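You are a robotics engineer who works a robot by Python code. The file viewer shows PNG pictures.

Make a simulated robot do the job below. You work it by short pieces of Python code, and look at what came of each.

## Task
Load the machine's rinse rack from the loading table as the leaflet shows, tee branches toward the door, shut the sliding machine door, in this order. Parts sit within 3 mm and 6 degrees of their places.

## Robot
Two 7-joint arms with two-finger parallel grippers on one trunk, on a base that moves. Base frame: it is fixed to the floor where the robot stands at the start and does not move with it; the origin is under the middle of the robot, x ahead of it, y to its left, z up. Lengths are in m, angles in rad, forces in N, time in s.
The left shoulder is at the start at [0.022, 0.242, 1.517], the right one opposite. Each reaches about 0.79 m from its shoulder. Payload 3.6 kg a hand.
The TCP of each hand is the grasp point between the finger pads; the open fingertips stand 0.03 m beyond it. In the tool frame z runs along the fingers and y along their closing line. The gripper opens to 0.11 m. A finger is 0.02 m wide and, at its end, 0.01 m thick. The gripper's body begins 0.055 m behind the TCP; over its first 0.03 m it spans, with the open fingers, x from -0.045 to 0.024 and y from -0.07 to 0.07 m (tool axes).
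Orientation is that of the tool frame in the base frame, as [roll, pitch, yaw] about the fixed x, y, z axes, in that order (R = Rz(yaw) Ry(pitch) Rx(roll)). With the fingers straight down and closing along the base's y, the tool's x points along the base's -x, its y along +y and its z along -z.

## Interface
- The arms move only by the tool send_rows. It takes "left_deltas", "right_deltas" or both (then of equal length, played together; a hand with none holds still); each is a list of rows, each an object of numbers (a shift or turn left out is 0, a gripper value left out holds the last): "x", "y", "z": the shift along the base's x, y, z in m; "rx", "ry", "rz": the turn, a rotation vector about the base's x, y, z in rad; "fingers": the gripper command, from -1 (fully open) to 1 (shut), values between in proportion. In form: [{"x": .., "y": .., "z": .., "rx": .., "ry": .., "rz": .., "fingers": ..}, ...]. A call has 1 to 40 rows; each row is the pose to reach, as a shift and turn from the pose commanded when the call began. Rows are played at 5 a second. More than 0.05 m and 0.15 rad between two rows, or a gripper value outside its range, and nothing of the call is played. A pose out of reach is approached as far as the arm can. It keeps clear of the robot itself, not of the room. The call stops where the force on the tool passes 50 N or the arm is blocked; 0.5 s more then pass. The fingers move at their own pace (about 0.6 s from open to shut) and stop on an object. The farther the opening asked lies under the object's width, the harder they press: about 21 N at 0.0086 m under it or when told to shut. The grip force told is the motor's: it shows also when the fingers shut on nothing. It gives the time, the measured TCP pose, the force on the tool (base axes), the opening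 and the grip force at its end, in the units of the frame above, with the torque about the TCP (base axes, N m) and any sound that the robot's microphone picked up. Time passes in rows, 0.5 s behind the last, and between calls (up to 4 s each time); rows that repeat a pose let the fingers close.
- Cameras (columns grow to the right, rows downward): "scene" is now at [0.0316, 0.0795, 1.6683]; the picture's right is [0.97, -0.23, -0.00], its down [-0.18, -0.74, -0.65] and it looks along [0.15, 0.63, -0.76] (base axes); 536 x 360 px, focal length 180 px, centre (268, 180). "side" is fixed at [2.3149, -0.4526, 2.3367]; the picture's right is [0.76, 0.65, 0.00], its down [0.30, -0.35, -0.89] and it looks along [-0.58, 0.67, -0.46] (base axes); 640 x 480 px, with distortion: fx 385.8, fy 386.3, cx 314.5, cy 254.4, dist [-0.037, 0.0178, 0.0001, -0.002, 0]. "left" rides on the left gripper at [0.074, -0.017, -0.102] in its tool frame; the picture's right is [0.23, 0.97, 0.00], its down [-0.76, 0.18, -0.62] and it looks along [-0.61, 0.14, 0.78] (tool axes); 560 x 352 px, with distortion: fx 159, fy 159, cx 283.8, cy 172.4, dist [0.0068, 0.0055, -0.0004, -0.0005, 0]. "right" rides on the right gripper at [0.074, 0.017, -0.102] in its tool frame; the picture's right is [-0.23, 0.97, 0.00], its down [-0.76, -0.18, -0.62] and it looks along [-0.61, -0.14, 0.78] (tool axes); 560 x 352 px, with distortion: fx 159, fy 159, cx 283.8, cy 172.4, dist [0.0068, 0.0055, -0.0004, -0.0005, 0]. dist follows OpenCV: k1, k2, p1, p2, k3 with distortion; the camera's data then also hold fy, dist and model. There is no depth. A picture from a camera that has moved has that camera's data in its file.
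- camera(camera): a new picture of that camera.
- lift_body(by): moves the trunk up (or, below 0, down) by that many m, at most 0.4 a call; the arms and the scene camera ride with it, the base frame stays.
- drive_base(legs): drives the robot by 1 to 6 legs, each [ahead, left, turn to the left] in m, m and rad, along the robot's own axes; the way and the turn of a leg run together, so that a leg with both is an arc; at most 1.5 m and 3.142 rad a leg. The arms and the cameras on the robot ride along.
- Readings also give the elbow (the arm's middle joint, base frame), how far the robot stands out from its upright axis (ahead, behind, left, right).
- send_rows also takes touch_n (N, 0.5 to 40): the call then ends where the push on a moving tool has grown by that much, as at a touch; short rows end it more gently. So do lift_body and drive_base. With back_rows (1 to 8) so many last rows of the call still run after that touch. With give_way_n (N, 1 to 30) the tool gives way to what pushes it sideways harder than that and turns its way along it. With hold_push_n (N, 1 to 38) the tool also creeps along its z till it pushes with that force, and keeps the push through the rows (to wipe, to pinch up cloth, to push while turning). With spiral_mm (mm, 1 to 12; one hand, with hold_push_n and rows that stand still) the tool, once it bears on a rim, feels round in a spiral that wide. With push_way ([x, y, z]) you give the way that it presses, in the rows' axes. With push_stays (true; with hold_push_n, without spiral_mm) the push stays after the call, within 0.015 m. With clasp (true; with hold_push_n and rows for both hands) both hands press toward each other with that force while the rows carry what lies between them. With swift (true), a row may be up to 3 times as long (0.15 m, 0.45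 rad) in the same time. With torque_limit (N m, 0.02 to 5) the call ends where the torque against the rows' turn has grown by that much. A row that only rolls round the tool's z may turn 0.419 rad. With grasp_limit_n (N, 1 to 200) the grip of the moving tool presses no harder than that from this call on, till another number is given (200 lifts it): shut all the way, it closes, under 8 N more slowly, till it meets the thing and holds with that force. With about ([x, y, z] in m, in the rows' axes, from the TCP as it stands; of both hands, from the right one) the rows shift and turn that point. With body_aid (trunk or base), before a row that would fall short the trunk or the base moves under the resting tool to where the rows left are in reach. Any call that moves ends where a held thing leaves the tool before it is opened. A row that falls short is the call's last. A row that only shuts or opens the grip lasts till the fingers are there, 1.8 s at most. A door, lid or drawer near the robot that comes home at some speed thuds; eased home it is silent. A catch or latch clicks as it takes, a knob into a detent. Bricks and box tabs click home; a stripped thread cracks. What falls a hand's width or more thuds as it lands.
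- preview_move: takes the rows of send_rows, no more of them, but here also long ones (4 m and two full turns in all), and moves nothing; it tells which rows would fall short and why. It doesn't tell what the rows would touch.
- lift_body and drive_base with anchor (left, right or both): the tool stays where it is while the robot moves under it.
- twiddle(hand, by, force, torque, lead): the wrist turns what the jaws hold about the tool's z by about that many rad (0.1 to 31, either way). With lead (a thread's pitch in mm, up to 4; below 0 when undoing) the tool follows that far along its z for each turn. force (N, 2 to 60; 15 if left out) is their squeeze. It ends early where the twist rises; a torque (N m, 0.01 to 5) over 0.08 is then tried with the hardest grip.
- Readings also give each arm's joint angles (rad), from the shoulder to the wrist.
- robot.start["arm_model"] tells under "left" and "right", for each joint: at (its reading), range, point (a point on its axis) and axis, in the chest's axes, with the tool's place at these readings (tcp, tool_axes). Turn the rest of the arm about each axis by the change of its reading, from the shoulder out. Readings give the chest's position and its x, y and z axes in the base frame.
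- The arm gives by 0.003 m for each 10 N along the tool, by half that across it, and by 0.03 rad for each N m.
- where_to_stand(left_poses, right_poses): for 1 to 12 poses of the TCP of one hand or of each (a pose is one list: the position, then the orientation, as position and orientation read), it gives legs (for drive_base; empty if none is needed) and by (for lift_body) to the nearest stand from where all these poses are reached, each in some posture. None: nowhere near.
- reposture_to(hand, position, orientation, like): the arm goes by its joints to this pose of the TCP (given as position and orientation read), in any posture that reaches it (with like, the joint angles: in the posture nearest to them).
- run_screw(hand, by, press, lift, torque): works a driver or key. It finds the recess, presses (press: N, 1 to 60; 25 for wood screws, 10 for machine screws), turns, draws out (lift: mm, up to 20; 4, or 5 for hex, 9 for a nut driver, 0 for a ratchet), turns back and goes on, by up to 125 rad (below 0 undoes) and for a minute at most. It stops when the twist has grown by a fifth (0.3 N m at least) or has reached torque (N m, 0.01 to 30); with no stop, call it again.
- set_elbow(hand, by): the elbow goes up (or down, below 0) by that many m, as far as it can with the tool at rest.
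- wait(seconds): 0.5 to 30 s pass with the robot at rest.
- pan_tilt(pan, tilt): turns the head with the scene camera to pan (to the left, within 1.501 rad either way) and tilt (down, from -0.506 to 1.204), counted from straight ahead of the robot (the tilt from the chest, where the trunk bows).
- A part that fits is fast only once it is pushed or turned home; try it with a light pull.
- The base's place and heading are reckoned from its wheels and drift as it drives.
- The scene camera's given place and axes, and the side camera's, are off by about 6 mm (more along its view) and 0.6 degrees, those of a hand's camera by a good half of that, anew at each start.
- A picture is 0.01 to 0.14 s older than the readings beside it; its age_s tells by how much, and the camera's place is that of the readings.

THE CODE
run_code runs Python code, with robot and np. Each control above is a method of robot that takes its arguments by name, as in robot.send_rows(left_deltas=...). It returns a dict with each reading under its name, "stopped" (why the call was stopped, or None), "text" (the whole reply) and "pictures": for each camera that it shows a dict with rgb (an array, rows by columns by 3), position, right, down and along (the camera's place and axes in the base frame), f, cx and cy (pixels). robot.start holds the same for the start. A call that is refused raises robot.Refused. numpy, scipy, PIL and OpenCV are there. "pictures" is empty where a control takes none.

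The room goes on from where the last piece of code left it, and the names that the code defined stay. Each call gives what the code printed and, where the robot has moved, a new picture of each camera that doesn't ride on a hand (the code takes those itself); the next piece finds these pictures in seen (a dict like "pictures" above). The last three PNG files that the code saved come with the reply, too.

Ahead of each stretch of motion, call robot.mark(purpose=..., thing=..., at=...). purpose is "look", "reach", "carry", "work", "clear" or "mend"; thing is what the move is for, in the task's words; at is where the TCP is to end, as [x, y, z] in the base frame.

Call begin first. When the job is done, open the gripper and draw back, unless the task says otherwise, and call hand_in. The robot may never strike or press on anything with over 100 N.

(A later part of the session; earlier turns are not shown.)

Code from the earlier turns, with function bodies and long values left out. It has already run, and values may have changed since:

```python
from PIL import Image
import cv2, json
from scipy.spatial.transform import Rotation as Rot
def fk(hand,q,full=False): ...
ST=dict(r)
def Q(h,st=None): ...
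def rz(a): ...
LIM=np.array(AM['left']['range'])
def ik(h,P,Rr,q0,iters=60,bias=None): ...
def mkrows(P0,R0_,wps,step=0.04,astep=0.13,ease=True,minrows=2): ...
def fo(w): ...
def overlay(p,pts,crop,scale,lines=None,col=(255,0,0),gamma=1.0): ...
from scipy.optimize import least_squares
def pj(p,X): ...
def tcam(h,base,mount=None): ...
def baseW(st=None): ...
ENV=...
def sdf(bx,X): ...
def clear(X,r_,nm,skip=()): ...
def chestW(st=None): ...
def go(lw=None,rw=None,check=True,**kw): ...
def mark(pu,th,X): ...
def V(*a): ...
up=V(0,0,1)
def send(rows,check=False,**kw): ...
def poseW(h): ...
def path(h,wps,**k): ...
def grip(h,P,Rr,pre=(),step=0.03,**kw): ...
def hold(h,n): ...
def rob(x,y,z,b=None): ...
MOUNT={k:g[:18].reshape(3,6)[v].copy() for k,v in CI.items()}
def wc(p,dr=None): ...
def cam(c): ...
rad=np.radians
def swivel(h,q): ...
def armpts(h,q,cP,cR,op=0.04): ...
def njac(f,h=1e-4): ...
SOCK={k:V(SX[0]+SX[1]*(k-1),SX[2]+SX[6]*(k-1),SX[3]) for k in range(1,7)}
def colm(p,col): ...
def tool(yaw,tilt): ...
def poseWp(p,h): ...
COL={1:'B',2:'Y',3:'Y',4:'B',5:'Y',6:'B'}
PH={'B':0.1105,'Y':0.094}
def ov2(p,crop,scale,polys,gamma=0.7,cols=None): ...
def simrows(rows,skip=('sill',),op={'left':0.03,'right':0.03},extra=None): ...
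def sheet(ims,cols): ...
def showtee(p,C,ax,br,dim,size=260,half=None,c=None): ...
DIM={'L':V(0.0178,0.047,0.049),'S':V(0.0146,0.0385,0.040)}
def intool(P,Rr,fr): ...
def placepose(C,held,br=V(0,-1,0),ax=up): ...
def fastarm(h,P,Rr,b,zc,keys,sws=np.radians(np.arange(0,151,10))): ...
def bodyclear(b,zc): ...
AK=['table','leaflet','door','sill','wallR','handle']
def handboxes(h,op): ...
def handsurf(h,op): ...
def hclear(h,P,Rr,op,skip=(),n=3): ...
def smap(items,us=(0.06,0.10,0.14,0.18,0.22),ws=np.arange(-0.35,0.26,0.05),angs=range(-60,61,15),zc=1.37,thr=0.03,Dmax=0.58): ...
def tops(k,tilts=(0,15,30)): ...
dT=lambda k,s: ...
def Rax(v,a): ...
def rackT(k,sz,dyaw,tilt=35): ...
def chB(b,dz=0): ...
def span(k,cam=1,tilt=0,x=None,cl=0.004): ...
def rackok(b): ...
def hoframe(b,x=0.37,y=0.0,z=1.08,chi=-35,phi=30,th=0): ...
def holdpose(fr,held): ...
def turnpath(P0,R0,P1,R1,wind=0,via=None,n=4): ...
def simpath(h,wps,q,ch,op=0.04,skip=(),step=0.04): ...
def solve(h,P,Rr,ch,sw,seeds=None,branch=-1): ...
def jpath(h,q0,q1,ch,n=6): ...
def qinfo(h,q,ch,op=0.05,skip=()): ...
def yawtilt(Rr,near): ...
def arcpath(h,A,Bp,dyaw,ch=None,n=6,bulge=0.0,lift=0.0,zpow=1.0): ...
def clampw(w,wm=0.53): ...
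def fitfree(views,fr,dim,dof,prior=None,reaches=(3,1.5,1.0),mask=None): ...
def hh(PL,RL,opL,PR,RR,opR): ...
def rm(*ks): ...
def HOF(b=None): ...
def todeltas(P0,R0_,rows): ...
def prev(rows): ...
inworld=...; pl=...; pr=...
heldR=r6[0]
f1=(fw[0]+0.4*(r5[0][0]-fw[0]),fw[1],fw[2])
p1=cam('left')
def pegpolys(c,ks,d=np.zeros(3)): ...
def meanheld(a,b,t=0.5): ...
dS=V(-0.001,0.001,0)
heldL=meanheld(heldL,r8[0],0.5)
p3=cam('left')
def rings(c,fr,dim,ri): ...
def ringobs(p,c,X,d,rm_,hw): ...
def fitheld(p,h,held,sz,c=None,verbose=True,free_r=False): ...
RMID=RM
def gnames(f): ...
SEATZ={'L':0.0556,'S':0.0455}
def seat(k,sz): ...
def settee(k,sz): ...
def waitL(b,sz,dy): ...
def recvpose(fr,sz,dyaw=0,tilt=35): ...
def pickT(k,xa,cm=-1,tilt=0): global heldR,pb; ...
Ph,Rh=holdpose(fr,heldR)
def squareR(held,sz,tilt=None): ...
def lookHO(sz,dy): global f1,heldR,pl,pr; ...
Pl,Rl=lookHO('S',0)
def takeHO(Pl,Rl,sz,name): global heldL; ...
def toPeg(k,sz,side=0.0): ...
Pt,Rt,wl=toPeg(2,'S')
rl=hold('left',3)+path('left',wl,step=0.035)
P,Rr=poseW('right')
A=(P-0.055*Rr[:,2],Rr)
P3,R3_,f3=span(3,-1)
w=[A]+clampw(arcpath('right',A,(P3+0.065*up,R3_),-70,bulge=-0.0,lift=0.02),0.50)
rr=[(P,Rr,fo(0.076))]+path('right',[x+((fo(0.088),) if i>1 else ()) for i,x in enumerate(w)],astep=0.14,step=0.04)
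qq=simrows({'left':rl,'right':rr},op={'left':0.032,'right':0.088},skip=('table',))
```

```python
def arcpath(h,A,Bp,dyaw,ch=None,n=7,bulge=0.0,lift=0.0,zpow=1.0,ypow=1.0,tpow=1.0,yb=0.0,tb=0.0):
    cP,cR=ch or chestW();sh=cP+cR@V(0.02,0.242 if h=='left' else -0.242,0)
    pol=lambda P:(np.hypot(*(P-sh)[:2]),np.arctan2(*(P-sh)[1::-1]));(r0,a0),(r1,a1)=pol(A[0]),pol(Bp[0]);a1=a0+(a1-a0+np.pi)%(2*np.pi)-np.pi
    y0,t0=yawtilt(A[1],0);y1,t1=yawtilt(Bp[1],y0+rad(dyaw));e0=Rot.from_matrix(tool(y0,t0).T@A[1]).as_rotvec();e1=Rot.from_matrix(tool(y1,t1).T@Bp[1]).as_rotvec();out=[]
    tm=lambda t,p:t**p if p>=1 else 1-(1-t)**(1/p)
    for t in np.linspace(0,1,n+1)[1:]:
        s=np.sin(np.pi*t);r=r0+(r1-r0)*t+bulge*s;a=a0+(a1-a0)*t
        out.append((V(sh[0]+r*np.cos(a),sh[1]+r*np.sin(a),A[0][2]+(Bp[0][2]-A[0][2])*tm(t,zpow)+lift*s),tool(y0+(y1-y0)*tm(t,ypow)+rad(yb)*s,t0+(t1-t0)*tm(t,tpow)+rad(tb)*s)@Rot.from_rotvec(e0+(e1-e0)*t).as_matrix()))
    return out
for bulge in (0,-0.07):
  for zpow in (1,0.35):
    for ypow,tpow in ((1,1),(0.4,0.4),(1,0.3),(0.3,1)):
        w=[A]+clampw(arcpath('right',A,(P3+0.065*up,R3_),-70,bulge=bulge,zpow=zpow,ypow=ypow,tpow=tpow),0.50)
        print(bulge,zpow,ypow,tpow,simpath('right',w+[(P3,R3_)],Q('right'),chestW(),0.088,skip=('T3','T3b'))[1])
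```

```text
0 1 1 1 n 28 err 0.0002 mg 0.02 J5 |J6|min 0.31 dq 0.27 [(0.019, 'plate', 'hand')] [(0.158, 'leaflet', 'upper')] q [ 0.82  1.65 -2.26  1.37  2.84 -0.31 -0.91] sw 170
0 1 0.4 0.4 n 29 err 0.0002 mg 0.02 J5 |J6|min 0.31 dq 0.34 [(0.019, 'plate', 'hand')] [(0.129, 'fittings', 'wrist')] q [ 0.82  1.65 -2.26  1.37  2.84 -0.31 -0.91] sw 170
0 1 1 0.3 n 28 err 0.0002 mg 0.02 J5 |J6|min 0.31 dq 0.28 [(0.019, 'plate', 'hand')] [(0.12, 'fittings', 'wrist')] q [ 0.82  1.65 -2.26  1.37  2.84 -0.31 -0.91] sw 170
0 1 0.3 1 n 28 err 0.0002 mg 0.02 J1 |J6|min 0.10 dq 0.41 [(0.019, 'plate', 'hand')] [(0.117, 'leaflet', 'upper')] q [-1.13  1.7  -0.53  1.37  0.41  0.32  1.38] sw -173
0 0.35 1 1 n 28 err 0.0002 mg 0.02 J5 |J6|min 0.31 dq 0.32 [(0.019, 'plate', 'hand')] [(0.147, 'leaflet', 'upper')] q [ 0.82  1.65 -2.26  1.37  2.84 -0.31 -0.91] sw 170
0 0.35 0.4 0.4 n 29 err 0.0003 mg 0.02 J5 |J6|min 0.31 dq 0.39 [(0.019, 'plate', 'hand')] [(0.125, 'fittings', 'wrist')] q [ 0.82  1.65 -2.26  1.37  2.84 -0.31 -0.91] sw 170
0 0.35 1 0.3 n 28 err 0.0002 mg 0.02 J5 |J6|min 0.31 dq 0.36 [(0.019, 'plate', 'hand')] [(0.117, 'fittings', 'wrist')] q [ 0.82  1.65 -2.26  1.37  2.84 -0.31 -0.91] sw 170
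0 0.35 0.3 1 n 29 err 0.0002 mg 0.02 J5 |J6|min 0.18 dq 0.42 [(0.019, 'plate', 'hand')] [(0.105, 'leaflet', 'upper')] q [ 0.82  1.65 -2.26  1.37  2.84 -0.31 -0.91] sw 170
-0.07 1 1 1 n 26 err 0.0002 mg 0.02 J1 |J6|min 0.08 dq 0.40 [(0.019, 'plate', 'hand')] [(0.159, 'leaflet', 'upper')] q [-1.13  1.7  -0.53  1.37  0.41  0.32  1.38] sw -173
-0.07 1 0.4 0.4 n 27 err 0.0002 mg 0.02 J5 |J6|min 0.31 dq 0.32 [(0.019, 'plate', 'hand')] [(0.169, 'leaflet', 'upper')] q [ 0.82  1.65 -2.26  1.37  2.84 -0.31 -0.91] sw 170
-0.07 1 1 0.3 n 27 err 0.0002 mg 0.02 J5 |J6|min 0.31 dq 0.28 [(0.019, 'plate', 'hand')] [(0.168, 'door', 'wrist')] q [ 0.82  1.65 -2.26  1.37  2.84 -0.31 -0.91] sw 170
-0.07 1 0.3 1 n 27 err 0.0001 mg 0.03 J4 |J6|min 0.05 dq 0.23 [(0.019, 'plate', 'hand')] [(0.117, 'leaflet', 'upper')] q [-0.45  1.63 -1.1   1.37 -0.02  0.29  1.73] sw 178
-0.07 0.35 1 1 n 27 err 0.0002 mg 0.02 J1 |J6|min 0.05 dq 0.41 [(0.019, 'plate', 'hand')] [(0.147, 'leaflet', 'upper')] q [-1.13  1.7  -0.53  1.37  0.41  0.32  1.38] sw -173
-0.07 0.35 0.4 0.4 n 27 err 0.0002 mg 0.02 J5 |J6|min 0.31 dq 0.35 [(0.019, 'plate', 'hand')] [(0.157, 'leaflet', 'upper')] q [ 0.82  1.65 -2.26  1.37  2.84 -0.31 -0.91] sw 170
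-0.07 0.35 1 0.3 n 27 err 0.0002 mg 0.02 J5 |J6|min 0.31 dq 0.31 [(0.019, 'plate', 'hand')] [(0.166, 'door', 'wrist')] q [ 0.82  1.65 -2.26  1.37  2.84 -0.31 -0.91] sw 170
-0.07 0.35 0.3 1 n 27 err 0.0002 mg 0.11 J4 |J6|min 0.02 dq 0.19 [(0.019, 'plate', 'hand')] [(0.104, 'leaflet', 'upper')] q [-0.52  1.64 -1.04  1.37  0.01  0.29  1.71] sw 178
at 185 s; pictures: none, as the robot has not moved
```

```python
def simjoint(h,q0,q1,ch,op=0.08,skip=(),other=None):
    worst={}
    for t in np.linspace(0,1,25):
        q=q0+(q1-q0)*t
        for d,k,n in clear(*armpts(h,q,*ch,op),skip=skip):
            if k not in worst or d<worst[k][0]: worst[k]=(d,k,n,round(t,2))
    Ps=np.array([ch[0]+ch[1]@fk(h,q0+(q1-q0)*t)[0] for t in np.linspace(0,1,25)]);d=Ps[-1]-Ps[0];d/=np.linalg.norm(d);e=Ps-Ps[0];off=np.linalg.norm(e-np.outer(e@d,d),axis=1).max()
    return sorted(worst.values())[:3],'off',round(off,3),'sink',round(min(Ps[0,2],Ps[-1,2])-Ps[:,2].min(),3)
ch=chestW();b=baseW();pre=(P3+0.075*up,R3_);hd=intool(P3,R3_,f3)
for sw in (0,15,30):
    qp=solve('right',*pre,ch,rad(sw))[0];print(sw,qinfo('right',qp,ch))
    for wp in [(rob(0.30,-0.13,1.10),tool(b[2]+rad(45),rad(45))),(rob(0.27,-0.2,1.10),tool(b[2]+rad(30),rad(30))),(rob(0.22,-0.3,1.08),tool(b[2]+rad(20),rad(20)))]:
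        qw,t=simpath('right',[A,wp],Q('right'),ch,0.076)
        if sw==0: print('     ',t)
        print('   ',simjoint('right',qw,qp,ch,0.088))
    q,t=simpath('right',[(P3,R3_)],qp,ch,0.088,skip=('T3','T3b'));print('  down',t)
    w=[(P3+0.05*up,R3_)]+clampw(arcpath('right',(P3+0.05*up,R3_),holdpose(HOF(),hd),70,bulge=-0.05,lift=0.02),0.515);print('  back',simpath('right',w,q,ch,0.07,skip=('T3','T3b'))[1])
```

```text
0 [ 0.01  0.35  1.53  1.58  1.03 -2.51 -0.27] (0.167, 'C1', 'upper')
      n 6 err 0.0585 mg 0.02 J4 |J6|min 1.01 dq 0.14 [(0.042, 'door', 'hand')] [(0.169, 'leaflet', 'upper')] q [ 0.33  1.02 -0.9   2.49  0.81 -1.29  0.93] sw 69
    ([(-0.015, 'door', 'hand', np.float64(0.25)), (0.001, 'wallR', 'hand', np.float64(0.29)), (0.02, 'fittings', 'hand', np.float64(0.58))], 'off', np.float64(0.323), 'sink', np.float64(0.0))
      n 8 err 0.1211 mg 0.02 J4 |J6|min 1.01 dq 0.18 [(0.042, 'door', 'hand')] [(0.159, 'leaflet', 'upper')] q [ 0.24  1.2  -0.74  2.49  1.07 -1.61  1.28] sw 79
    ([(0.029, 'door', 'hand', np.float64(0.29)), (0.031, 'fittings', 'hand', np.float64(0.54)), (0.045, 'T3', 'hand', np.float64(1.0))], 'off', np.float64(0.299), 'sink', np.float64(0.0))
      n 11 err 0.1608 mg 0.02 J4 |J6|min 1.00 dq 0.25 [(0.042, 'door', 'hand')] [(0.144, 'leaflet', 'upper')] q [ 0.03  1.84 -0.78  2.49  0.81 -1.    1.39] sw 125
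    ([(0.01, 'fittings', 'hand', np.float64(0.5)), (0.016, 'door', 'hand', np.float64(0.38)), (0.037, 'wallR', 'hand', np.float64(0.38))], 'off', np.float64(0.338), 'sink', np.float64(0.0))
  down n 3 err 0.0000 mg 0.35 J6 |J6|min 2.06 dq 0.21 [(0.019, 'plate', 'hand')] [(0.078, 'leaflet', 'fore')] q [-0.12  0.33  1.4   1.37  0.9  -2.06 -0.43] sw 11
  back n 25 err 0.0002 mg 0.02 J2 |J6|min 1.43 dq 0.16 [(0.03, 'door', 'hand')] [(0.083, 'leaflet', 'fore')] q [-0.18 -0.38 -0.28  2.11  0.71 -1.43 -0.42] sw -29
15 [-0.18  0.37  1.41  1.58  1.23 -2.45 -0.11] (0.07, 'leaflet', 'fore')
    ([(-0.004, 'door', 'hand', np.float64(0.29)), (0.017, 'wallR', 'hand', np.float64(0.29)), (0.045, 'T3', 'hand', np.float64(1.0))], 'off', np.float64(0.274), 'sink', np.float64(0.0))
    ([(0.045, 'T3', 'hand', np.float64(1.0)), (0.045, 'T3b', 'hand', np.float64(1.0)), (0.045, 'door', 'hand', np.float64(0.29))], 'off', np.float64(0.248), 'sink', np.float64(0.0))
    ([(0.014, 'fittings', 'hand', np.float64(0.54)), (0.035, 'door', 'hand', np.float64(0.38)), (0.045, 'T3', 'hand', np.float64(1.0))], 'off', np.float64(0.279), 'sink', np.float64(0.0))
  down n 3 err 0.0000 mg 0.42 J6 |J6|min 2.01 dq 0.20 [(0.019, 'plate', 'hand')] [(0.061, 'leaflet', 'fore')] q [-0.22  0.35  1.31  1.37  1.01 -2.01 -0.35] sw 21
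  back n 25 err 0.0002 mg 0.02 J2 |J6|min 1.43 dq 0.15 [(0.03, 'door', 'hand')] [(0.064, 'leaflet', 'fore')] q [-0.18 -0.38 -0.28  2.11  0.71 -1.43 -0.42] sw -29
30 [-0.37  0.41  1.29  1.58  1.36 -2.31 -0.02] (0.042, 'leaflet', 'fore')
    ([(0.014, 'door', 'hand', np.float64(0.29)), (0.035, 'wallR', 'hand', np.float64(0.29)), (0.042, 'leaflet', 'fore', np.float64(1.0))], 'off', np.float64(0.232), 'sink', np.float64(0.0))
    ([(0.042, 'leaflet', 'fore', np.float64(1.0)), (0.045, 'T3', 'hand', np.float64(1.0)), (0.045, 'T3b', 'hand', np.float64(1.0))], 'off', np.float64(0.203), 'sink', np.float64(0.0))
    ([(0.038, 'fittings', 'hand', np.float64(0.58)), (0.042, 'leaflet', 'fore', np.float64(1.0)), (0.045, 'T3', 'hand', np.float64(1.0))], 'off', np.float64(0.227), 'sink', np.float64(0.0))
  down n 3 err 0.0000 mg 0.55 J6 |J6|min 1.95 dq 0.17 [(0.019, 'plate', 'hand')] [(0.043, 'leaflet', 'fore')] q [-0.32  0.38  1.21  1.37  1.1  -1.95 -0.29] sw 30
  back n 25 err 0.0002 mg 0.02 J2 |J6|min 1.43 dq 0.14 [(0.03, 'door', 'hand')] [(0.045, 'leaflet', 'fore')] q [-0.18 -0.38 -0.28  2.11  0.71 -1.43 -0.42] sw -29
at 185 s; pictures: none, as the robot has not moved
```

```python
SWU=np.radians(np.arange(100,181,10));RK=['door','post','cabinet','wallR','handle','sill']
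res=[]
for u in (0.10,0.14,0.18,0.21):
  for w_ in (-0.08,-0.04,0.0,0.04,0.08):
    for a in (45,55,65,75):
        b=(u,w_,rad(a));bc=bodyclear(b,1.37)
        if bc<0.035: continue
        Ls=[fastarm('left',*rackT(k,sz,dy),b,1.37,RK) for k,sz,dy in [(3,'S',0),(4,'L',0),(5,'S',-5),(6,'L',-17)]]
        Rs=[fastarm('right',*span(k)[:2],b,1.37,AK,SWU) for k in (3,4,5,6)]
        if all(Ls) and all(Rs): res.append((min(min(r[0] for r in Rs),0.06),max(r[3] for r in Ls+Rs),(u,w_,a),round(float(bc),3),[(r[0],r[1],float(r[3])) for r in Rs],[float(r[3]) for r in Ls]))
res.sort(key=lambda x:-x[0]+0.3*x[1])
for r in res[:14]: print(r[2:])
```

```text
((0.21, 0.08, 45), 0.056, [(0.074, 100, 0.485), (0.061, 100, 0.466), (0.064, 140, 0.453), (0.063, 180, 0.494)], [0.485, 0.444, 0.428, 0.412])
((0.21, 0.08, 55), 0.056, [(0.082, 100, 0.454), (0.081, 110, 0.446), (0.062, 140, 0.448), (0.063, 180, 0.5)], [0.489, 0.453, 0.442, 0.43])
((0.18, 0.04, 55), 0.086, [(0.069, 100, 0.491), (0.079, 110, 0.473), (0.063, 140, 0.457), (0.062, 180, 0.496)], [0.508, 0.477, 0.47, 0.462])
((0.21, 0.04, 45), 0.056, [(0.073, 100, 0.504), (0.07, 100, 0.472), (0.06, 130, 0.443), (0.062, 170, 0.474)], [0.515, 0.476, 0.461, 0.447])
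((0.21, 0.08, 65), 0.051, [(0.084, 100, 0.428), (0.075, 110, 0.434), (0.069, 150, 0.454), (0.061, 180, 0.515)], [0.504, 0.473, 0.465, 0.457])
((0.21, 0.04, 55), 0.056, [(0.084, 100, 0.472), (0.071, 100, 0.449), (0.069, 140, 0.435), (0.062, 170, 0.478)], [0.521, 0.487, 0.477, 0.466])
((0.18, 0.08, 45), 0.086, [(0.07, 110, 0.505), (0.068, 110, 0.49), (0.066, 150, 0.475), (0.057, 180, 0.513)], [0.469, 0.431, 0.419, 0.405])
((0.18, 0.04, 45), 0.086, [(0.066, 110, 0.524), (0.075, 110, 0.496), (0.063, 140, 0.466), (0.061, 180, 0.494)], [0.499, 0.464, 0.452, 0.441])
((0.18, 0.08, 55), 0.076, [(0.067, 100, 0.474), (0.07, 110, 0.47), (0.066, 150, 0.469), (0.058, 180, 0.518)], [0.475, 0.443, 0.435, 0.426])
((0.18, 0.04, 65), 0.086, [(0.076, 100, 0.463), (0.076, 110, 0.457), (0.07, 150, 0.458), (0.061, 180, 0.508)], [0.526, 0.5, 0.496, 0.492])
((0.21, 0.04, 65), 0.056, [(0.09, 100, 0.444), (0.065, 100, 0.434), (0.064, 140, 0.437), (0.06, 170, 0.491)], [0.537, 0.508, 0.501, 0.494])
((0.18, 0.0, 55), 0.086, [(0.068, 100, 0.511), (0.068, 100, 0.479), (0.07, 140, 0.448), (0.061, 170, 0.477)], [0.541, 0.512, 0.506, 0.499])
((0.14, 0.0, 55), 0.126, [(0.066, 120, 0.538), (0.067, 110, 0.511), (0.067, 150, 0.479), (0.058, 180, 0.505)], [0.526, 0.503, 0.501, 0.497])
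((0.18, 0.0, 45), 0.086, [(0.068, 120, 0.545), (0.062, 100, 0.505), (0.06, 130, 0.46), (0.061, 170, 0.478)], [0.531, 0.497, 0.487, 0.477])
at 185 s; pictures: none, as the robot has not moved
```

```python
def simall(h,wps,q,ch,op=0.07,skip=(),keys=('leaflet','door','wallR','handle','table','ribs','fittings','post','cabinet')):
    cP,cR=ch;a=fk(h,q);emax=0;qs=[q];worst=(9,)
    for P,Rr,f in mkrows(cP+cR@a[0],cR@a[1],wps,astep=0.14):
        q,e=ik(h,cR.T@(P-cP),cR.T@Rr,q,iters=25);emax=max(emax,e);qs.append(q);X,r_,nm=armpts(h,q,cP,cR,op)
        for k in keys:
            d=sdf(ENV[k],X)-r_
            if k=='table': d=d[:22]
            i=d.argmin();worst=min(worst,(round(float(d[i]),3),k,nm[i]))
    qs=np.array(qs);mg=np.minimum(qs-LIM[:,0],LIM[:,1]-qs).min(0)
    return q,'n%d e%.3f mg%.2f J%d dq%.2f %s sw%d J5-7 %s'%(len(qs)-1,emax,mg.min(),mg.argmin()+1,np.abs(np.diff(qs,axis=0)).max(),worst,np.degrees(swivel(h,q)),np.round(q[4:],1))
def reachw(A,pre,dy,ch,high):
    """arc that stays above the leaflet when high"""
    if not high: return arcpath('right',A,pre,dy,ch,lift=0.03)
    top=(V(pre[0][0],pre[0][1],1.02),pre[1]);via=V(0.70,0.13,1.06)
    w=arcpath('right',A,(via,pre[1]),dy,ch,n=5,lift=0.02,ypow=1.0)
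    y0,t0=yawtilt(A[1],0);y1,t1=yawtilt(pre[1],y0+rad(dy));Ps=[x[0] for x in w]+[V(0.75,(0.13+pre[0][1])/2,1.03),pre[0]+V(0,0.01,0.02),pre[0]]
    L=np.cumsum([np.linalg.norm(a-b) for a,b in zip([A[0]]+Ps[:-1],Ps)]);s=np.minimum(L/L[-2],1);st=np.minimum(L/L[4],1)
    return [(P,tool(y0+(y1-y0)*a,t0+(t1-t0)*c)) for P,a,c in zip(Ps,s,st)]
def backw(w,A,HOp): return [x[:2] for x in w[::-1][1:]]+[HOp]
for b,dz in [((0.19,0.05,60),0.10),((0.18,0.06,72),0.0),((0.18,0.06,72),0.08),((0.19,0.08,80),0.05)]:
    b=V(b[0],b[1],rad(b[2]));ch=chB(b,dz);print(np.round(b,2),dz,round(bodyclear(b,1.37+dz),3),[fastarm('left',*rackT(k,sz,dy),b,1.37+dz,RK) for k,sz,dy in [(3,'S',0),(6,'L',-17)]])
    fr=hoframe(b,0.42,0.03,1.06+dz,-40,30)
    for k in (3,4,5,6):
        Pk,Rk,fk_=span(k,-1);HOp=holdpose(fr,intool(Pk,Rk,fk_));q0=solve('right',*HOp,ch,rad(42))[0];A=(HOp[0]-0.055*HOp[1][:,2],HOp[1])
        dy={3:71,4:-2,5:-147,6:51}[k]-np.degrees(b[2])-50
        for dy in ([dy] if k!=5 else [dy,dy+360]):
            w=reachw(A,(Pk+0.065*up,Rk),dy,ch,k>3);q,t=simall('right',[A]+w+[(Pk,Rk)],q0,ch);q2,t2=simall('right',[w[-1]]+backw(w,A,HOp),q,ch);print('   T',k,int(dy),t,'|',t2)
```

```text
[0.19 0.05 1.05] 0.1 0.076 [(0.16, 50, 39, np.float64(0.557)), (0.058, 50, 45, np.float64(0.515))]
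   T 3 -38 n17 e0.000 mg0.25 J4 dq0.15 (0.02, 'leaflet', 'upper') sw83 J5-7 [ 1.3 -1.1  0.4] | n16 e0.000 mg0.29 J4 dq0.15 (0.019, 'leaflet', 'upper') sw41 J5-7 [ 0.5 -1.   0.6]
   T 4 -112 n22 e0.000 mg0.21 J4 dq0.16 (0.021, 'leaflet', 'upper') sw93 J5-7 [ 1.3 -1.   1.3] | n21 e0.000 mg0.21 J4 dq0.15 (0.018, 'leaflet', 'upper') sw41 J5-7 [ 0.6 -1.   0.6]
   T 5 -257 n39 e0.000 mg0.19 J7 dq0.19 (-0.046, 'leaflet', 'fore') sw4 J5-7 [ 0.6 -1.7  2.7] | n37 e0.000 mg0.18 J7 dq0.20 (-0.038, 'leaflet', 'fore') sw45 J5-7 [ 0.5 -1.   0.7]
   T 5 103 n24 e0.018 mg0.02 J7 dq0.58 (0.02, 'leaflet', 'upper') sw154 J5-7 [ 1.8 -0.3 -3. ] | n24 e0.000 mg0.02 J7 dq0.48 (0.011, 'leaflet', 'upper') sw11 J5-7 [ 0.7 -1.2  0.1]
   T 6 -58 n28 e0.333 mg0.02 J3 dq0.55 (0.021, 'leaflet', 'upper') sw132 J5-7 [ 2.8 -0.3 -1.4] | n51 e0.065 mg0.02 J3 dq0.37 (0.024, 'leaflet', 'hand') sw88 J5-7 [ 0.2 -0.9  1.6]
[0.18 0.06 1.26] 0.0 0.058 [(0.16, 50, 53, np.float64(0.526)), (0.058, 50, 58, np.float64(0.497))]
   T 3 -51 n19 e0.000 mg0.24 J4 dq0.12 (0.004, 'leaflet', 'upper') sw114 J5-7 [ 1.4 -1.   0.7] | n18 e0.000 mg0.24 J4 dq0.10 (0.005, 'leaflet', 'upper') sw40 J5-7 [ 0.5 -1.   0.6]
   T 4 -124 n23 e0.000 mg0.15 J4 dq0.29 (-0.004, 'leaflet', 'upper') sw159 J5-7 [ 1.7 -0.3  1.3] | n23 e0.249 mg0.02 J1 dq0.47 (0.05, 'leaflet', 'hand') sw126 J5-7 [-0.  -1.2  2.5]
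   T 5 -269 n40 e0.000 mg0.02 J6 dq0.15 (-0.05, 'leaflet', 'fore') sw-31 J5-7 [ 0.3 -2.   2.3] | n39 e0.000 mg0.02 J6 dq0.16 (-0.045, 'leaflet', 'fore') sw30 J5-7 [ 0.6 -1.1  0.4]
   T 5 91 n27 e0.006 mg0.02 J3 dq0.28 (0.006, 'leaflet', 'upper') sw123 J5-7 [ 1.6 -0.8 -3. ] | n26 e0.000 mg0.02 J3 dq0.32 (0.051, 'leaflet', 'fore') sw62 J5-7 [ 0.4 -0.9  1. ]
   T 6 -71 n30 e0.004 mg0.02 J3 dq0.22 (0.003, 'leaflet', 'upper') sw128 J5-7 [ 2.  -0.8 -0.8] | n29 e0.001 mg0.02 J2 dq0.15 (0.023, 'leaflet', 'hand') sw62 J5-7 [ 0.4 -0.9  1. ]
[0.18 0.06 1.26] 0.08 0.058 [(0.16, 50, 40, np.float64(0.561)), (0.058, 50, 46, np.float64(0.531))]
   T 3 -51 n19 e0.000 mg0.25 J4 dq0.14 (0.035, 'leaflet', 'upper') sw109 J5-7 [ 1.4 -0.9  0.5] | n19 e0.000 mg0.27 J4 dq0.13 (0.042, 'leaflet', 'upper') sw41 J5-7 [ 0.5 -1.   0.6]
   T 4 -124 n23 e0.000 mg0.19 J4 dq0.25 (0.031, 'leaflet', 'upper') sw147 J5-7 [ 1.7 -0.4  1.2] | n23 e0.000 mg0.18 J4 dq0.45 (0.021, 'leaflet', 'upper') sw38 J5-7 [ 0.6 -1.   0.5]
   T 5 -269 n40 e0.000 mg0.08 J6 dq0.20 (-0.045, 'leaflet', 'fore') sw5 J5-7 [ 0.6 -1.7  2.6] | n39 e0.000 mg0.07 J6 dq0.20 (-0.044, 'leaflet', 'fore') sw46 J5-7 [ 0.5 -1.   0.7]
   T 5 91 n27 e0.063 mg0.02 J2 dq0.48 (0.038, 'leaflet', 'fore') sw101 J5-7 [ 1.5 -1.  -3. ] | n26 e0.004 mg0.02 J2 dq0.68 (0.05, 'leaflet', 'fore') sw73 J5-7 [ 0.3 -0.9  1.3]
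   T 6 -71 n30 e0.000 mg0.22 J4 dq0.32 (0.023, 'leaflet', 'hand') sw-133 J5-7 [1.  0.8 0.7] | n30 e0.000 mg0.24 J4 dq0.20 (0.023, 'leaflet', 'hand') sw35 J5-7 [ 0.6 -1.   0.5]
[0.19 0.08 1.4 ] 0.05 0.042 [(0.16, 50, 44, np.float64(0.555)), (0.058, 50, 50, np.float64(0.528))]
   T 3 -59 n21 e0.000 mg0.24 J4 dq0.13 (0.086, 'leaflet', 'hand') sw137 J5-7 [ 1.3 -0.6  0.7] | n20 e0.000 mg0.25 J4 dq0.12 (0.086, 'leaflet', 'hand') sw39 J5-7 [ 0.6 -1.   0.6]
   T 4 -132 n25 e0.000 mg0.15 J4 dq0.30 (0.049, 'leaflet', 'hand') sw-174 J5-7 [1.3 0.1 1.7] | n25 e0.000 mg0.14 J4 dq0.24 (0.049, 'leaflet', 'hand') sw39 J5-7 [ 0.6 -1.   0.6]
   T 5 -277 n41 e0.000 mg0.02 J6 dq0.18 (-0.047, 'leaflet', 'fore') sw-8 J5-7 [ 0.5 -1.8  2.4] | n39 e0.000 mg0.02 J6 dq0.19 (-0.046, 'leaflet', 'fore') sw37 J5-7 [ 0.6 -1.   0.5]
   T 5 83 n29 e0.000 mg0.02 J3 dq0.34 (0.073, 'ribs', 'hand') sw-115 J5-7 [ 1.5  0.9 -2.4] | n29 e0.000 mg0.02 J3 dq0.23 (0.074, 'ribs', 'hand') sw45 J5-7 [ 0.5 -1.   0.7]
   T 6 -79 n32 e0.103 mg0.02 J3 dq0.64 (0.023, 'leaflet', 'hand') sw-79 J5-7 [1.6 1.3 0.6] | n32 e0.000 mg0.02 J3 dq0.29 (0.023, 'leaflet', 'hand') sw58 J5-7 [ 0.4 -0.9  0.9]
at 185 s; pictures: none, as the robot has not moved
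```

```python
for b in [(0.16,0.11,72),(0.15,0.12,66),(0.16,0.10,66),(0.14,0.14,62),(0.17,0.10,76)]:
    b=V(b[0],b[1],rad(b[2]));ch=chB(b);print(np.round(b,2),round(bodyclear(b,1.37),3),[fastarm('left',*rackT(k,sz,dy),b,1.37,RK) for k,sz,dy in [(3,'S',0),(6,'L',-17)]])
    fr=hoframe(b,0.41,0.03,1.06,-40,30)
    for k in (3,4):
        Pk,Rk,fk_=span(k,-1);HOp=holdpose(fr,intool(Pk,Rk,fk_));q0=solve('right',*HOp,ch,rad(42))[0];A_=(HOp[0]-0.055*HOp[1][:,2],HOp[1])
        dy={3:71,4:-2}[k]-np.degrees(b[2])-50
        w=reachw(A_,(Pk+0.065*up,Rk),dy,ch,k>3);q,t=simall('right',[A_]+w+[(Pk,Rk)],q0,ch);q2,t2=simall('right',[w[-1]]+backw(w,A_,HOp),q,ch);print('   T',k,int(dy),t,'|',t2)
```

```text
[0.16 0.11 1.26] 0.046 [(0.16, 50, 58, np.float64(0.476)), (0.058, 50, 63, np.float64(0.451))]
   T 3 -51 n20 e0.000 mg0.21 J4 dq0.12 (0.048, 'leaflet', 'upper') sw128 J5-7 [ 1.5 -0.8  0.5] | n19 e0.000 mg0.23 J4 dq0.11 (0.045, 'leaflet', 'upper') sw40 J5-7 [ 0.5 -1.   0.6]
   T 4 -124 n24 e0.000 mg0.14 J4 dq0.29 (0.037, 'leaflet', 'upper') sw166 J5-7 [ 2.3 -0.2  0.6] | n24 e0.251 mg0.02 J1 dq0.38 (0.05, 'door', 'hand') sw126 J5-7 [ 0.  -1.2  2.5]
[0.15 0.12 1.15] 0.051 [(0.16, 50, 60, np.float64(0.45)), (0.058, 50, 65, np.float64(0.422))]
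   T 3 -45 n19 e0.000 mg0.22 J4 dq0.12 (0.015, 'leaflet', 'upper') sw115 J5-7 [ 1.5 -1.   0.4] | n18 e0.000 mg0.24 J4 dq0.11 (0.014, 'leaflet', 'upper') sw41 J5-7 [ 0.5 -1.   0.6]
   T 4 -118 n23 e0.000 mg0.16 J4 dq0.23 (0.004, 'leaflet', 'upper') sw154 J5-7 [ 2.1 -0.4  0.9] | n23 e0.000 mg0.15 J4 dq0.38 (-0.016, 'leaflet', 'upper') sw36 J5-7 [ 0.6 -1.   0.5]
[0.16 0.1  1.15] 0.049 [(0.16, 50, 58, np.float64(0.47)), (0.058, 50, 63, np.float64(0.44))]
   T 3 -45 n19 e0.000 mg0.22 J4 dq0.12 (-0.002, 'leaflet', 'upper') sw110 J5-7 [ 1.5 -1.   0.5] | n18 e0.000 mg0.23 J4 dq0.10 (-0.002, 'leaflet', 'upper') sw41 J5-7 [ 0.5 -1.   0.6]
   T 4 -118 n23 e0.000 mg0.15 J4 dq0.28 (-0.013, 'leaflet', 'upper') sw151 J5-7 [ 1.9 -0.4  1.1] | n22 e0.000 mg0.15 J4 dq0.42 (-0.029, 'leaflet', 'upper') sw36 J5-7 [ 0.6 -1.   0.5]
[0.14 0.14 1.08] 0.053 [(0.16, 50, 61, np.float64(0.422)), (0.058, 50, 67, np.float64(0.391))]
   T 3 -41 n19 e0.000 mg0.22 J4 dq0.12 (0.004, 'leaflet', 'upper') sw110 J5-7 [ 1.5 -1.   0.4] | n18 e0.000 mg0.25 J4 dq0.10 (0.004, 'leaflet', 'upper') sw41 J5-7 [ 0.5 -1.   0.6]
   T 4 -114 n23 e0.000 mg0.17 J4 dq0.23 (-0.006, 'leaflet', 'upper') sw147 J5-7 [ 2.1 -0.5  0.9] | n23 e0.000 mg0.16 J4 dq0.30 (-0.025, 'leaflet', 'upper') sw35 J5-7 [ 0.6 -1.   0.5]
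[0.17 0.1  1.33] 0.039 [(0.16, 50, 56, np.float64(0.499)), (0.058, 50, 61, np.float64(0.475))]
   T 3 -55 n20 e0.000 mg0.21 J4 dq0.12 (0.065, 'leaflet', 'upper') sw136 J5-7 [ 1.4 -0.6  0.6] | n20 e0.000 mg0.22 J4 dq0.11 (0.06, 'leaflet', 'upper') sw39 J5-7 [ 0.5 -1.   0.6]
   T 4 -128 n25 e0.000 mg0.13 J4 dq0.30 (0.05, 'leaflet', 'hand') sw171 J5-7 [ 2.4 -0.1  0.5] | n24 e0.251 mg0.02 J1 dq0.29 (0.042, 'door', 'hand') sw126 J5-7 [ 0.  -1.2  2.5]
at 185 s; pictures: none, as the robot has not moved
```

```python
for b,ks in [(baseW(),(3,)),(V(0.16,0.11,rad(74)),(3,4)),(V(0.15,0.12,rad(80)),(3,4))]:
    ch=chB(b);print(np.round(b,2),round(bodyclear(b,1.37),3));fr=HOF(b)
    for s0 in (32,24,16):
      for k in ks:
        Pk,Rk,fk_=span(k,-1);HOp=holdpose(fr,intool(Pk,Rk,fk_));q0=solve('right',*HOp,ch,rad(s0))[0];A_=(HOp[0]-0.055*HOp[1][:,2],HOp[1])
        dy={3:71,4:-2}[k]-np.degrees(b[2])-50
        w=clampw(reachw(A_,(Pk+0.065*up,Rk),dy,ch,k>3),0.51);q,t=simall('right',[A_]+w+[(Pk,Rk)],q0,ch);q2,t2=simall('right',[w[-1]]+backw(w,A_,HOp),q,ch);print('  ',s0,'T',k,t,'|',t2)
ch=chestW()
for s0 in (42,32,24,16):
    q0=solve('right',*A,ch,rad(s0))[0];print(s0,np.round(q0,2),np.round(fk('right',q0,True)[2][3],3))
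print(np.degrees(swivel('right',Q('right'))),np.degrees(swivel('right',simall('right',[A],Q('right'),ch)[0])))
```

```text
[0.07 0.16 1.49] 0.076
   32 T 3 n27 e0.008 mg0.02 J5 dq0.30 (0.049, 'door', 'hand') sw170 J5-7 [ 2.8 -0.3 -0.9] | n27 e0.000 mg0.02 J5 dq0.25 (0.03, 'door', 'hand') sw50 J5-7 [ 0.4 -1.   0.9]
   24 T 3 n27 e0.000 mg0.02 J1 dq0.12 (0.014, 'leaflet', 'fore') sw92 J5-7 [ 1.6 -1.3 -0.1] | n27 e0.000 mg0.02 J1 dq0.14 (0.029, 'leaflet', 'fore') sw27 J5-7 [ 0.6 -1.1  0.4]
   16 T 3 n27 e0.000 mg0.08 J4 dq0.11 (0.003, 'leaflet', 'fore') sw81 J5-7 [ 1.5 -1.4 -0.1] | n27 e0.000 mg0.08 J4 dq0.11 (0.012, 'leaflet', 'fore') sw19 J5-7 [ 0.6 -1.1  0.3]
[0.16 0.11 1.29] 0.037
   32 T 3 n20 e0.000 mg0.19 J4 dq0.16 (0.032, 'leaflet', 'upper') sw132 J5-7 [ 1.5 -0.7  0.5] | n20 e0.000 mg0.20 J4 dq0.20 (0.019, 'leaflet', 'upper') sw27 J5-7 [ 0.6 -1.1  0.4]
   32 T 4 n25 e0.000 mg0.12 J4 dq0.24 (-0.046, 'leaflet', 'fore') sw61 J5-7 [ 1.3 -1.7  1. ] | n24 e0.000 mg0.11 J4 dq0.26 (-0.033, 'leaflet', 'fore') sw34 J5-7 [ 0.5 -1.1  0.5]
   24 T 3 n20 e0.000 mg0.19 J4 dq0.22 (0.009, 'leaflet', 'upper') sw100 J5-7 [ 1.4 -1.2  0.4] | n20 e0.261 mg0.02 J1 dq0.28 (0.049, 'door', 'hand') sw126 J5-7 [ 0.  -1.3  2.5]
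   24 T 4 n25 e0.000 mg0.12 J4 dq0.15 (-0.05, 'leaflet', 'fore') sw47 J5-7 [ 1.2 -1.8  1. ] | n24 e0.000 mg0.11 J4 dq0.15 (-0.049, 'leaflet', 'fore') sw21 J5-7 [ 0.6 -1.1  0.3]
   16 T 3 n20 e0.000 mg0.19 J4 dq0.12 (-0.019, 'leaflet', 'upper') sw78 J5-7 [ 1.3 -1.5  0.4] | n20 e0.000 mg0.20 J4 dq0.12 (-0.008, 'leaflet', 'upper') sw18 J5-7 [ 0.6 -1.1  0.3]
   16 T 4 n25 e0.000 mg0.12 J4 dq0.17 (-0.052, 'leaflet', 'upper') sw34 J5-7 [ 1.1 -2.   0.9] | n24 e0.000 mg0.11 J4 dq0.18 (-0.05, 'leaflet', 'fore') sw7 J5-7 [ 0.7 -1.2  0.1]
[0.15 0.12 1.4 ] 0.024
   32 T 3 n22 e0.000 mg0.19 J4 dq0.18 (0.081, 'leaflet', 'upper') sw156 J5-7 [ 1.5 -0.3  0.5] | n22 e0.000 mg0.21 J4 dq0.27 (0.066, 'leaflet', 'upper') sw26 J5-7 [ 0.6 -1.1  0.4]
   32 T 4 n27 e0.000 mg0.08 J1 dq0.23 (-0.044, 'leaflet', 'fore') sw64 J5-7 [ 1.4 -1.6  0.9] | n26 e0.000 mg0.11 J1 dq0.25 (-0.029, 'leaflet', 'fore') sw34 J5-7 [ 0.5 -1.1  0.5]
   24 T 3 n22 e0.000 mg0.06 J1 dq0.24 (0.035, 'leaflet', 'fore') sw96 J5-7 [ 1.4 -1.2  0.3] | n22 e0.000 mg0.03 J1 dq0.37 (0.051, 'leaflet', 'fore') sw27 J5-7 [ 0.6 -1.1  0.4]
   24 T 4 n27 e0.000 mg0.12 J4 dq0.15 (-0.049, 'leaflet', 'fore') sw51 J5-7 [ 1.3 -1.8  0.9] | n26 e0.000 mg0.12 J4 dq0.14 (-0.042, 'leaflet', 'fore') sw22 J5-7 [ 0.6 -1.1  0.3]
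   16 T 3 n22 e0.000 mg0.19 J4 dq0.12 (-0.003, 'leaflet', 'fore') sw80 J5-7 [ 1.4 -1.5  0.3] | n22 e0.000 mg0.21 J4 dq0.13 (0.015, 'leaflet', 'fore') sw19 J5-7 [ 0.6 -1.1  0.3]
   16 T 4 n27 e0.000 mg0.12 J4 dq0.15 (-0.051, 'leaflet', 'fore') sw39 J5-7 [ 1.2 -1.9  0.8] | n26 e0.000 mg0.12 J4 dq0.16 (-0.047, 'leaflet', 'fore') sw9 J5-7 [ 0.7 -1.2  0.1]
Traceback (most recent call last):
  File "code140", line 10, in <module>
    q0=solve('right',*A,ch,rad(s0))[0];print(s0,np.round(q0,2),np.round(fk('right',q0,True)[2][3],3))
       ~~~~~~~~~~~~~~~~~~~~~~~~~~~~^^^
IndexError: list index out of range
at 185 s; pictures: none, as the robot has not moved
```

```python
def pegfix(p,ks):
    """shift (u,w) of the bare pegs as this picture sees them"""
    c=wc(p);d=np.zeros(3)
    for reach in (3,1.5,1):
        ob=[]
        for k in ks:
            o=np.array(c['position']);F=colm(p,COL[k]);A0=SOCK[k]+d;v=o-A0;v[2]=0;D=np.linalg.norm(v);v/=D;s=np.cross(up,v);rc=0.0171 if COL[k]=='B' else 0.0142
            X=[A0+z*up+sg*0.006*s for z in np.linspace(0.03,PH[COL[k]]-0.012,12) for sg in (1,-1)];N=[sg*s for z in range(12) for sg in (1,-1)]
            for a in np.linspace(-1,1,12): e=np.cos(a)*v+np.sin(a)*s;X.append(A0+rc*e);N.append(e)
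            X=np.array(X);N=np.array(N);uv=pj(c,X)[0];n2=pj(c,X+0.0005*N)[0]-uv;n2/=np.linalg.norm(n2,axis=1)[:,None]
            ts=np.arange(-reach-0.5,reach+0.51,0.25);U=uv[:,None]+ts[None,:,None]*n2[:,None];S=cv2.remap(F.astype(np.float32),U[...,0].astype(np.float32),U[...,1].astype(np.float32),cv2.INTER_LINEAR)
            g=S[:,:-4]-S[:,4:];j=g.argmax(1);ok=(g.max(1)>0.25*np.percentile(g.max(1),80))&(g.max(1)>0.02)&(j>0)&(j<g.shape[1]-1)&(uv[:,0]>4)&(uv[:,1]>4)&(uv[:,0]<555)&(uv[:,1]<348);ok[24:]&=COL[k]=='B'
            ob.append((X[ok]-d,(uv+ts[2:-2][j][:,None]*n2)[ok],n2[ok]))
        X,q,n2=[np.vstack([o[i] for o in ob]) for i in range(3)]
        f=lambda y:np.r_[((pj(c,X+np.r_[y,0])[0]-q)*n2).sum(1),y/0.004];s_=least_squares(f,d[:2],jac=njac(f),loss='cauchy',f_scale=0.4,x_scale=0.001);d=np.r_[s_.x,0]
    return d,round(float(np.median(np.abs(s_.fun))),2),len(q)
def lookPeg(k,sz,ks):
    global heldL,p1,dS
    p1=cam('left');h1=fitheld(p1,'left',heldL,sz);heldL=meanheld(heldL,h1,0.7);r_=pegfix(p1,ks);dS=r_[0];print('pegs',r_)
    fw=inworld(*poseWp(p1,'left'),heldL);print(fw[0]-seat(k,sz)-dS,fw[1:]);c=wc(p1)
    Image.fromarray(ov2(c,(130,0,430,210),4,pegpolys(c,ks,dS)+rings(c,fw,DIM[sz],RMID[sz]*2-DIM[sz][0]+0.001)[:4])).save('a.png')
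P,Rr=poseW('right');rr=[(P,Rr,fo(0.076))]+path('right',[(P-0.055*Rr[:,2],Rr),(P-0.10*Rr[:,2],Rr,fo(0.088))],step=0.035)
Pt,Rt,wl=toPeg(2,'S');rl=hold('left',3)+path('left',wl,step=0.035)
simrows({'left':rl,'right':rr},op={'left':0.032,'right':0.08})
mark('carry','small tee',Pt);send({'left':rl,'right':rr},check=True)
lookPeg(2,'S',(2,3,4))
```

```text
pair 0.018 [(0.019, 'hose', 'left', 'hand', 20), (0.027, 'door', 'right', 'hand', 0), (0.033, 'door', 'left', 'hand', 0), (0.044, 'hose2', 'left', 'hand', 20), (0.048, 'wallR', 'right', 'hand', 0)]
left [-0.2812  0.7335  1.1145] F [-0.6 -0.7 -3.2] T [-0.04 -0.    0.01] open 0.0312 21.3 q [ 0.5   0.62 -0.12  1.71  1.11 -1.78  0.8 ] elb [-0.335  0.368  1.152]
right [0.1344 0.4863 1.1202] F [-1.1  0.1  0.3] T [ 0.01 -0.02 -0.01] open 0.0875 0.0 q [ 0.35  0.71 -0.98  2.47  0.57 -1.14  0.81] elb [0.506 0.262 1.131]
base [0.0691 0.1645 1.4931] chest z 1.3698 t 190.9
held [0.0128 0.0002 0.0386] tilt 35.2 yaw -0.7 lean 0.0 rm 0.0127 ring 41 0.004 res 0.21
pegs (array([-0.0001,  0.0022,  0.    ]), 0.22, 67)
[-0.0012  0.0018  0.1013] (array([-0.0055,  0.0073,  1.    ]), array([ 0.0043, -1.    ,  0.0073]))
at 191 s; pictures: scene, side, a.png
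```

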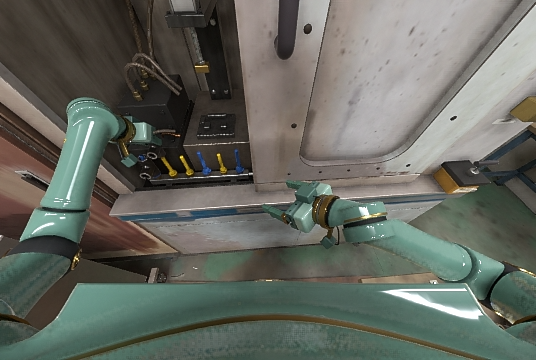

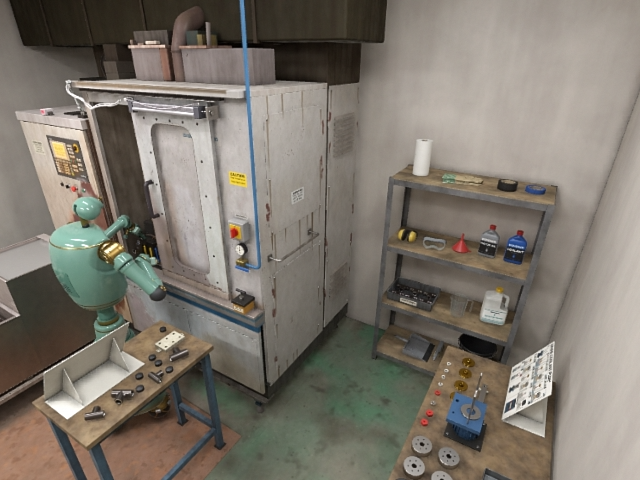

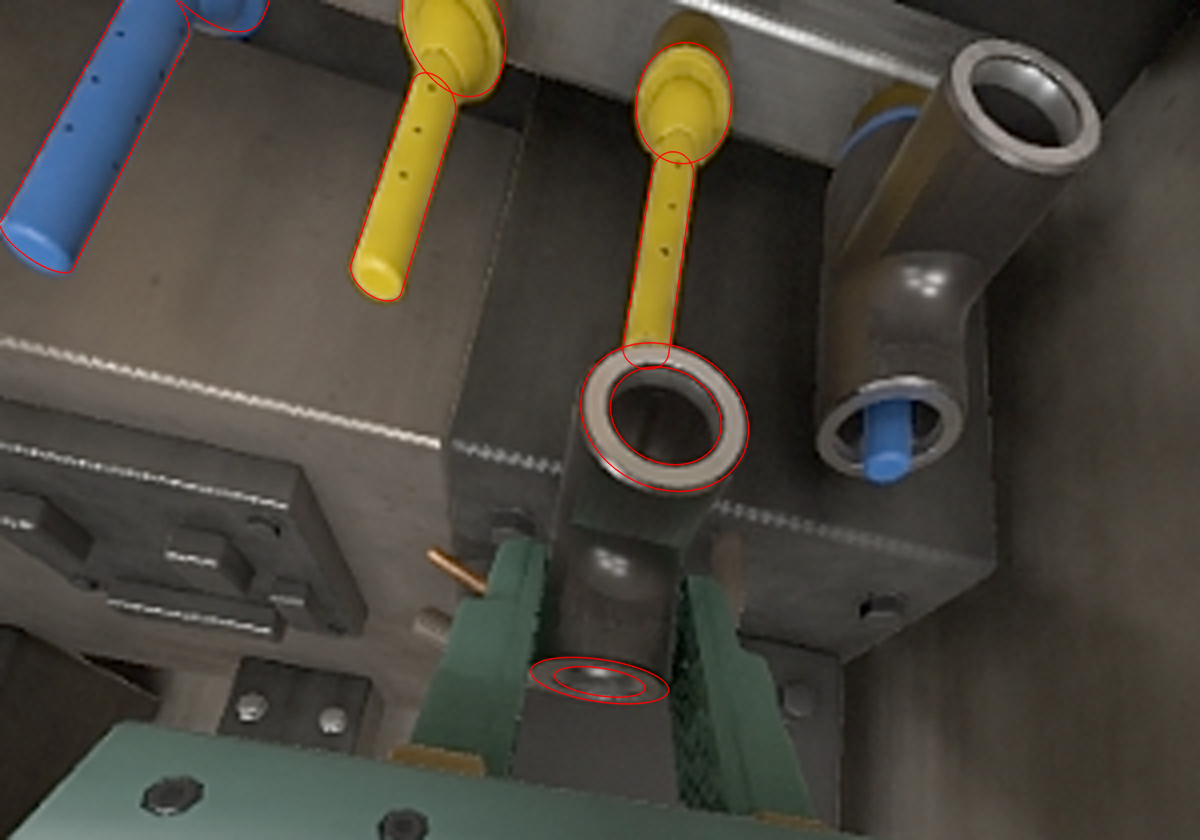

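```python
RMID['S']=0.0127
BRD=V(0.006,-1,0)/np.linalg.norm(V(0.006,-1,0))
def lowerTee(k,sz,name):
    global p3,heldL,Pt,Rt
    Pt,Rt=placepose(seat(k,sz)+dS,heldL,BRD);h0=poseW('left')[0][2]-Pt[2];mark('carry',name,Pt)
    go(lw=[(Pt+(h0-0.008)*up,Rt),(Pt+0.016*up,Rt)],step=0.025,check=False)
    if ST['stopped']: return
    go(lw=[(Pt-0.005*up,Rt)],step=0.006,touch_n=6.0,check=False)
    p3=cam('left');h1=fitheld(p3,'left',heldL,sz);fw=inworld(*poseWp(p3,'left'),h1);print(fw[0]-seat(k,sz)-dS,fw[1:]);heldL=h1
    Image.fromarray(overlay(wc(p3),None,(150,10,410,210),4,gamma=0.7)).save('a.png')
lowerTee(2,'S','small tee')
```

```text
left [-0.2785  0.7295  1.0304] F [ 0.5  0.8 -2.9] T [-0.04  0.01 -0.01] open 0.0312 21.3 q [ 0.37  0.58 -0.16  1.61  0.92 -1.48  0.66] elb [-0.325  0.339  1.129]
right [0.1344 0.4862 1.1202] F [-0.5 -0.3 -0.5] T [-0.04 -0.    0.  ] open 0.0875 0.0 q [ 0.35  0.71 -0.98  2.47  0.57 -1.14  0.81] elb [0.506 0.262 1.131]
base [0.0691 0.1645 1.4931] chest z 1.3698 t 192.2
STOPPED: stopped in row 5 (left hand): the force on the tool changed by as much as was asked; the commanded pose now lies on the row's line, as far along as the tool got
left [-0.2793  0.7297  1.0158] F [-0.4 -1.6 -3.8] T [-0.07  0.01  0.01] open 0.0312 21.6 q [ 0.36  0.57 -0.17  1.57  0.88 -1.43  0.64] elb [-0.322  0.336  1.125]
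right [0.1342 0.4856 1.1215] F [ 0.4  0.6 -0.8] T [-0.   -0.02  0.  ] open 0.0875 0.0 q [ 0.36  0.71 -0.97  2.47  0.58 -1.14  0.82] elb [0.505 0.26  1.136]
base [0.0691 0.1645 1.4931] chest z 1.3701 t 193.8
NOTE ["stopped in row 5 (left hand): the force on the tool changed by as much as was asked; the commanded pose now lies on the row's line, as far along as the tool got"]
held [ 0.0147 -0.0009  0.0357] tilt 37.3 yaw -0.0 lean 0.003 rm 0.0123 ring 41 0.004 res 0.27
[ 0.0012 -0.0048  0.0042] (array([-0.0004,  0.0392,  0.9992]), array([ 0.0055, -0.9992,  0.0392]))
at 194 s; pictures: scene, side, a.png
```

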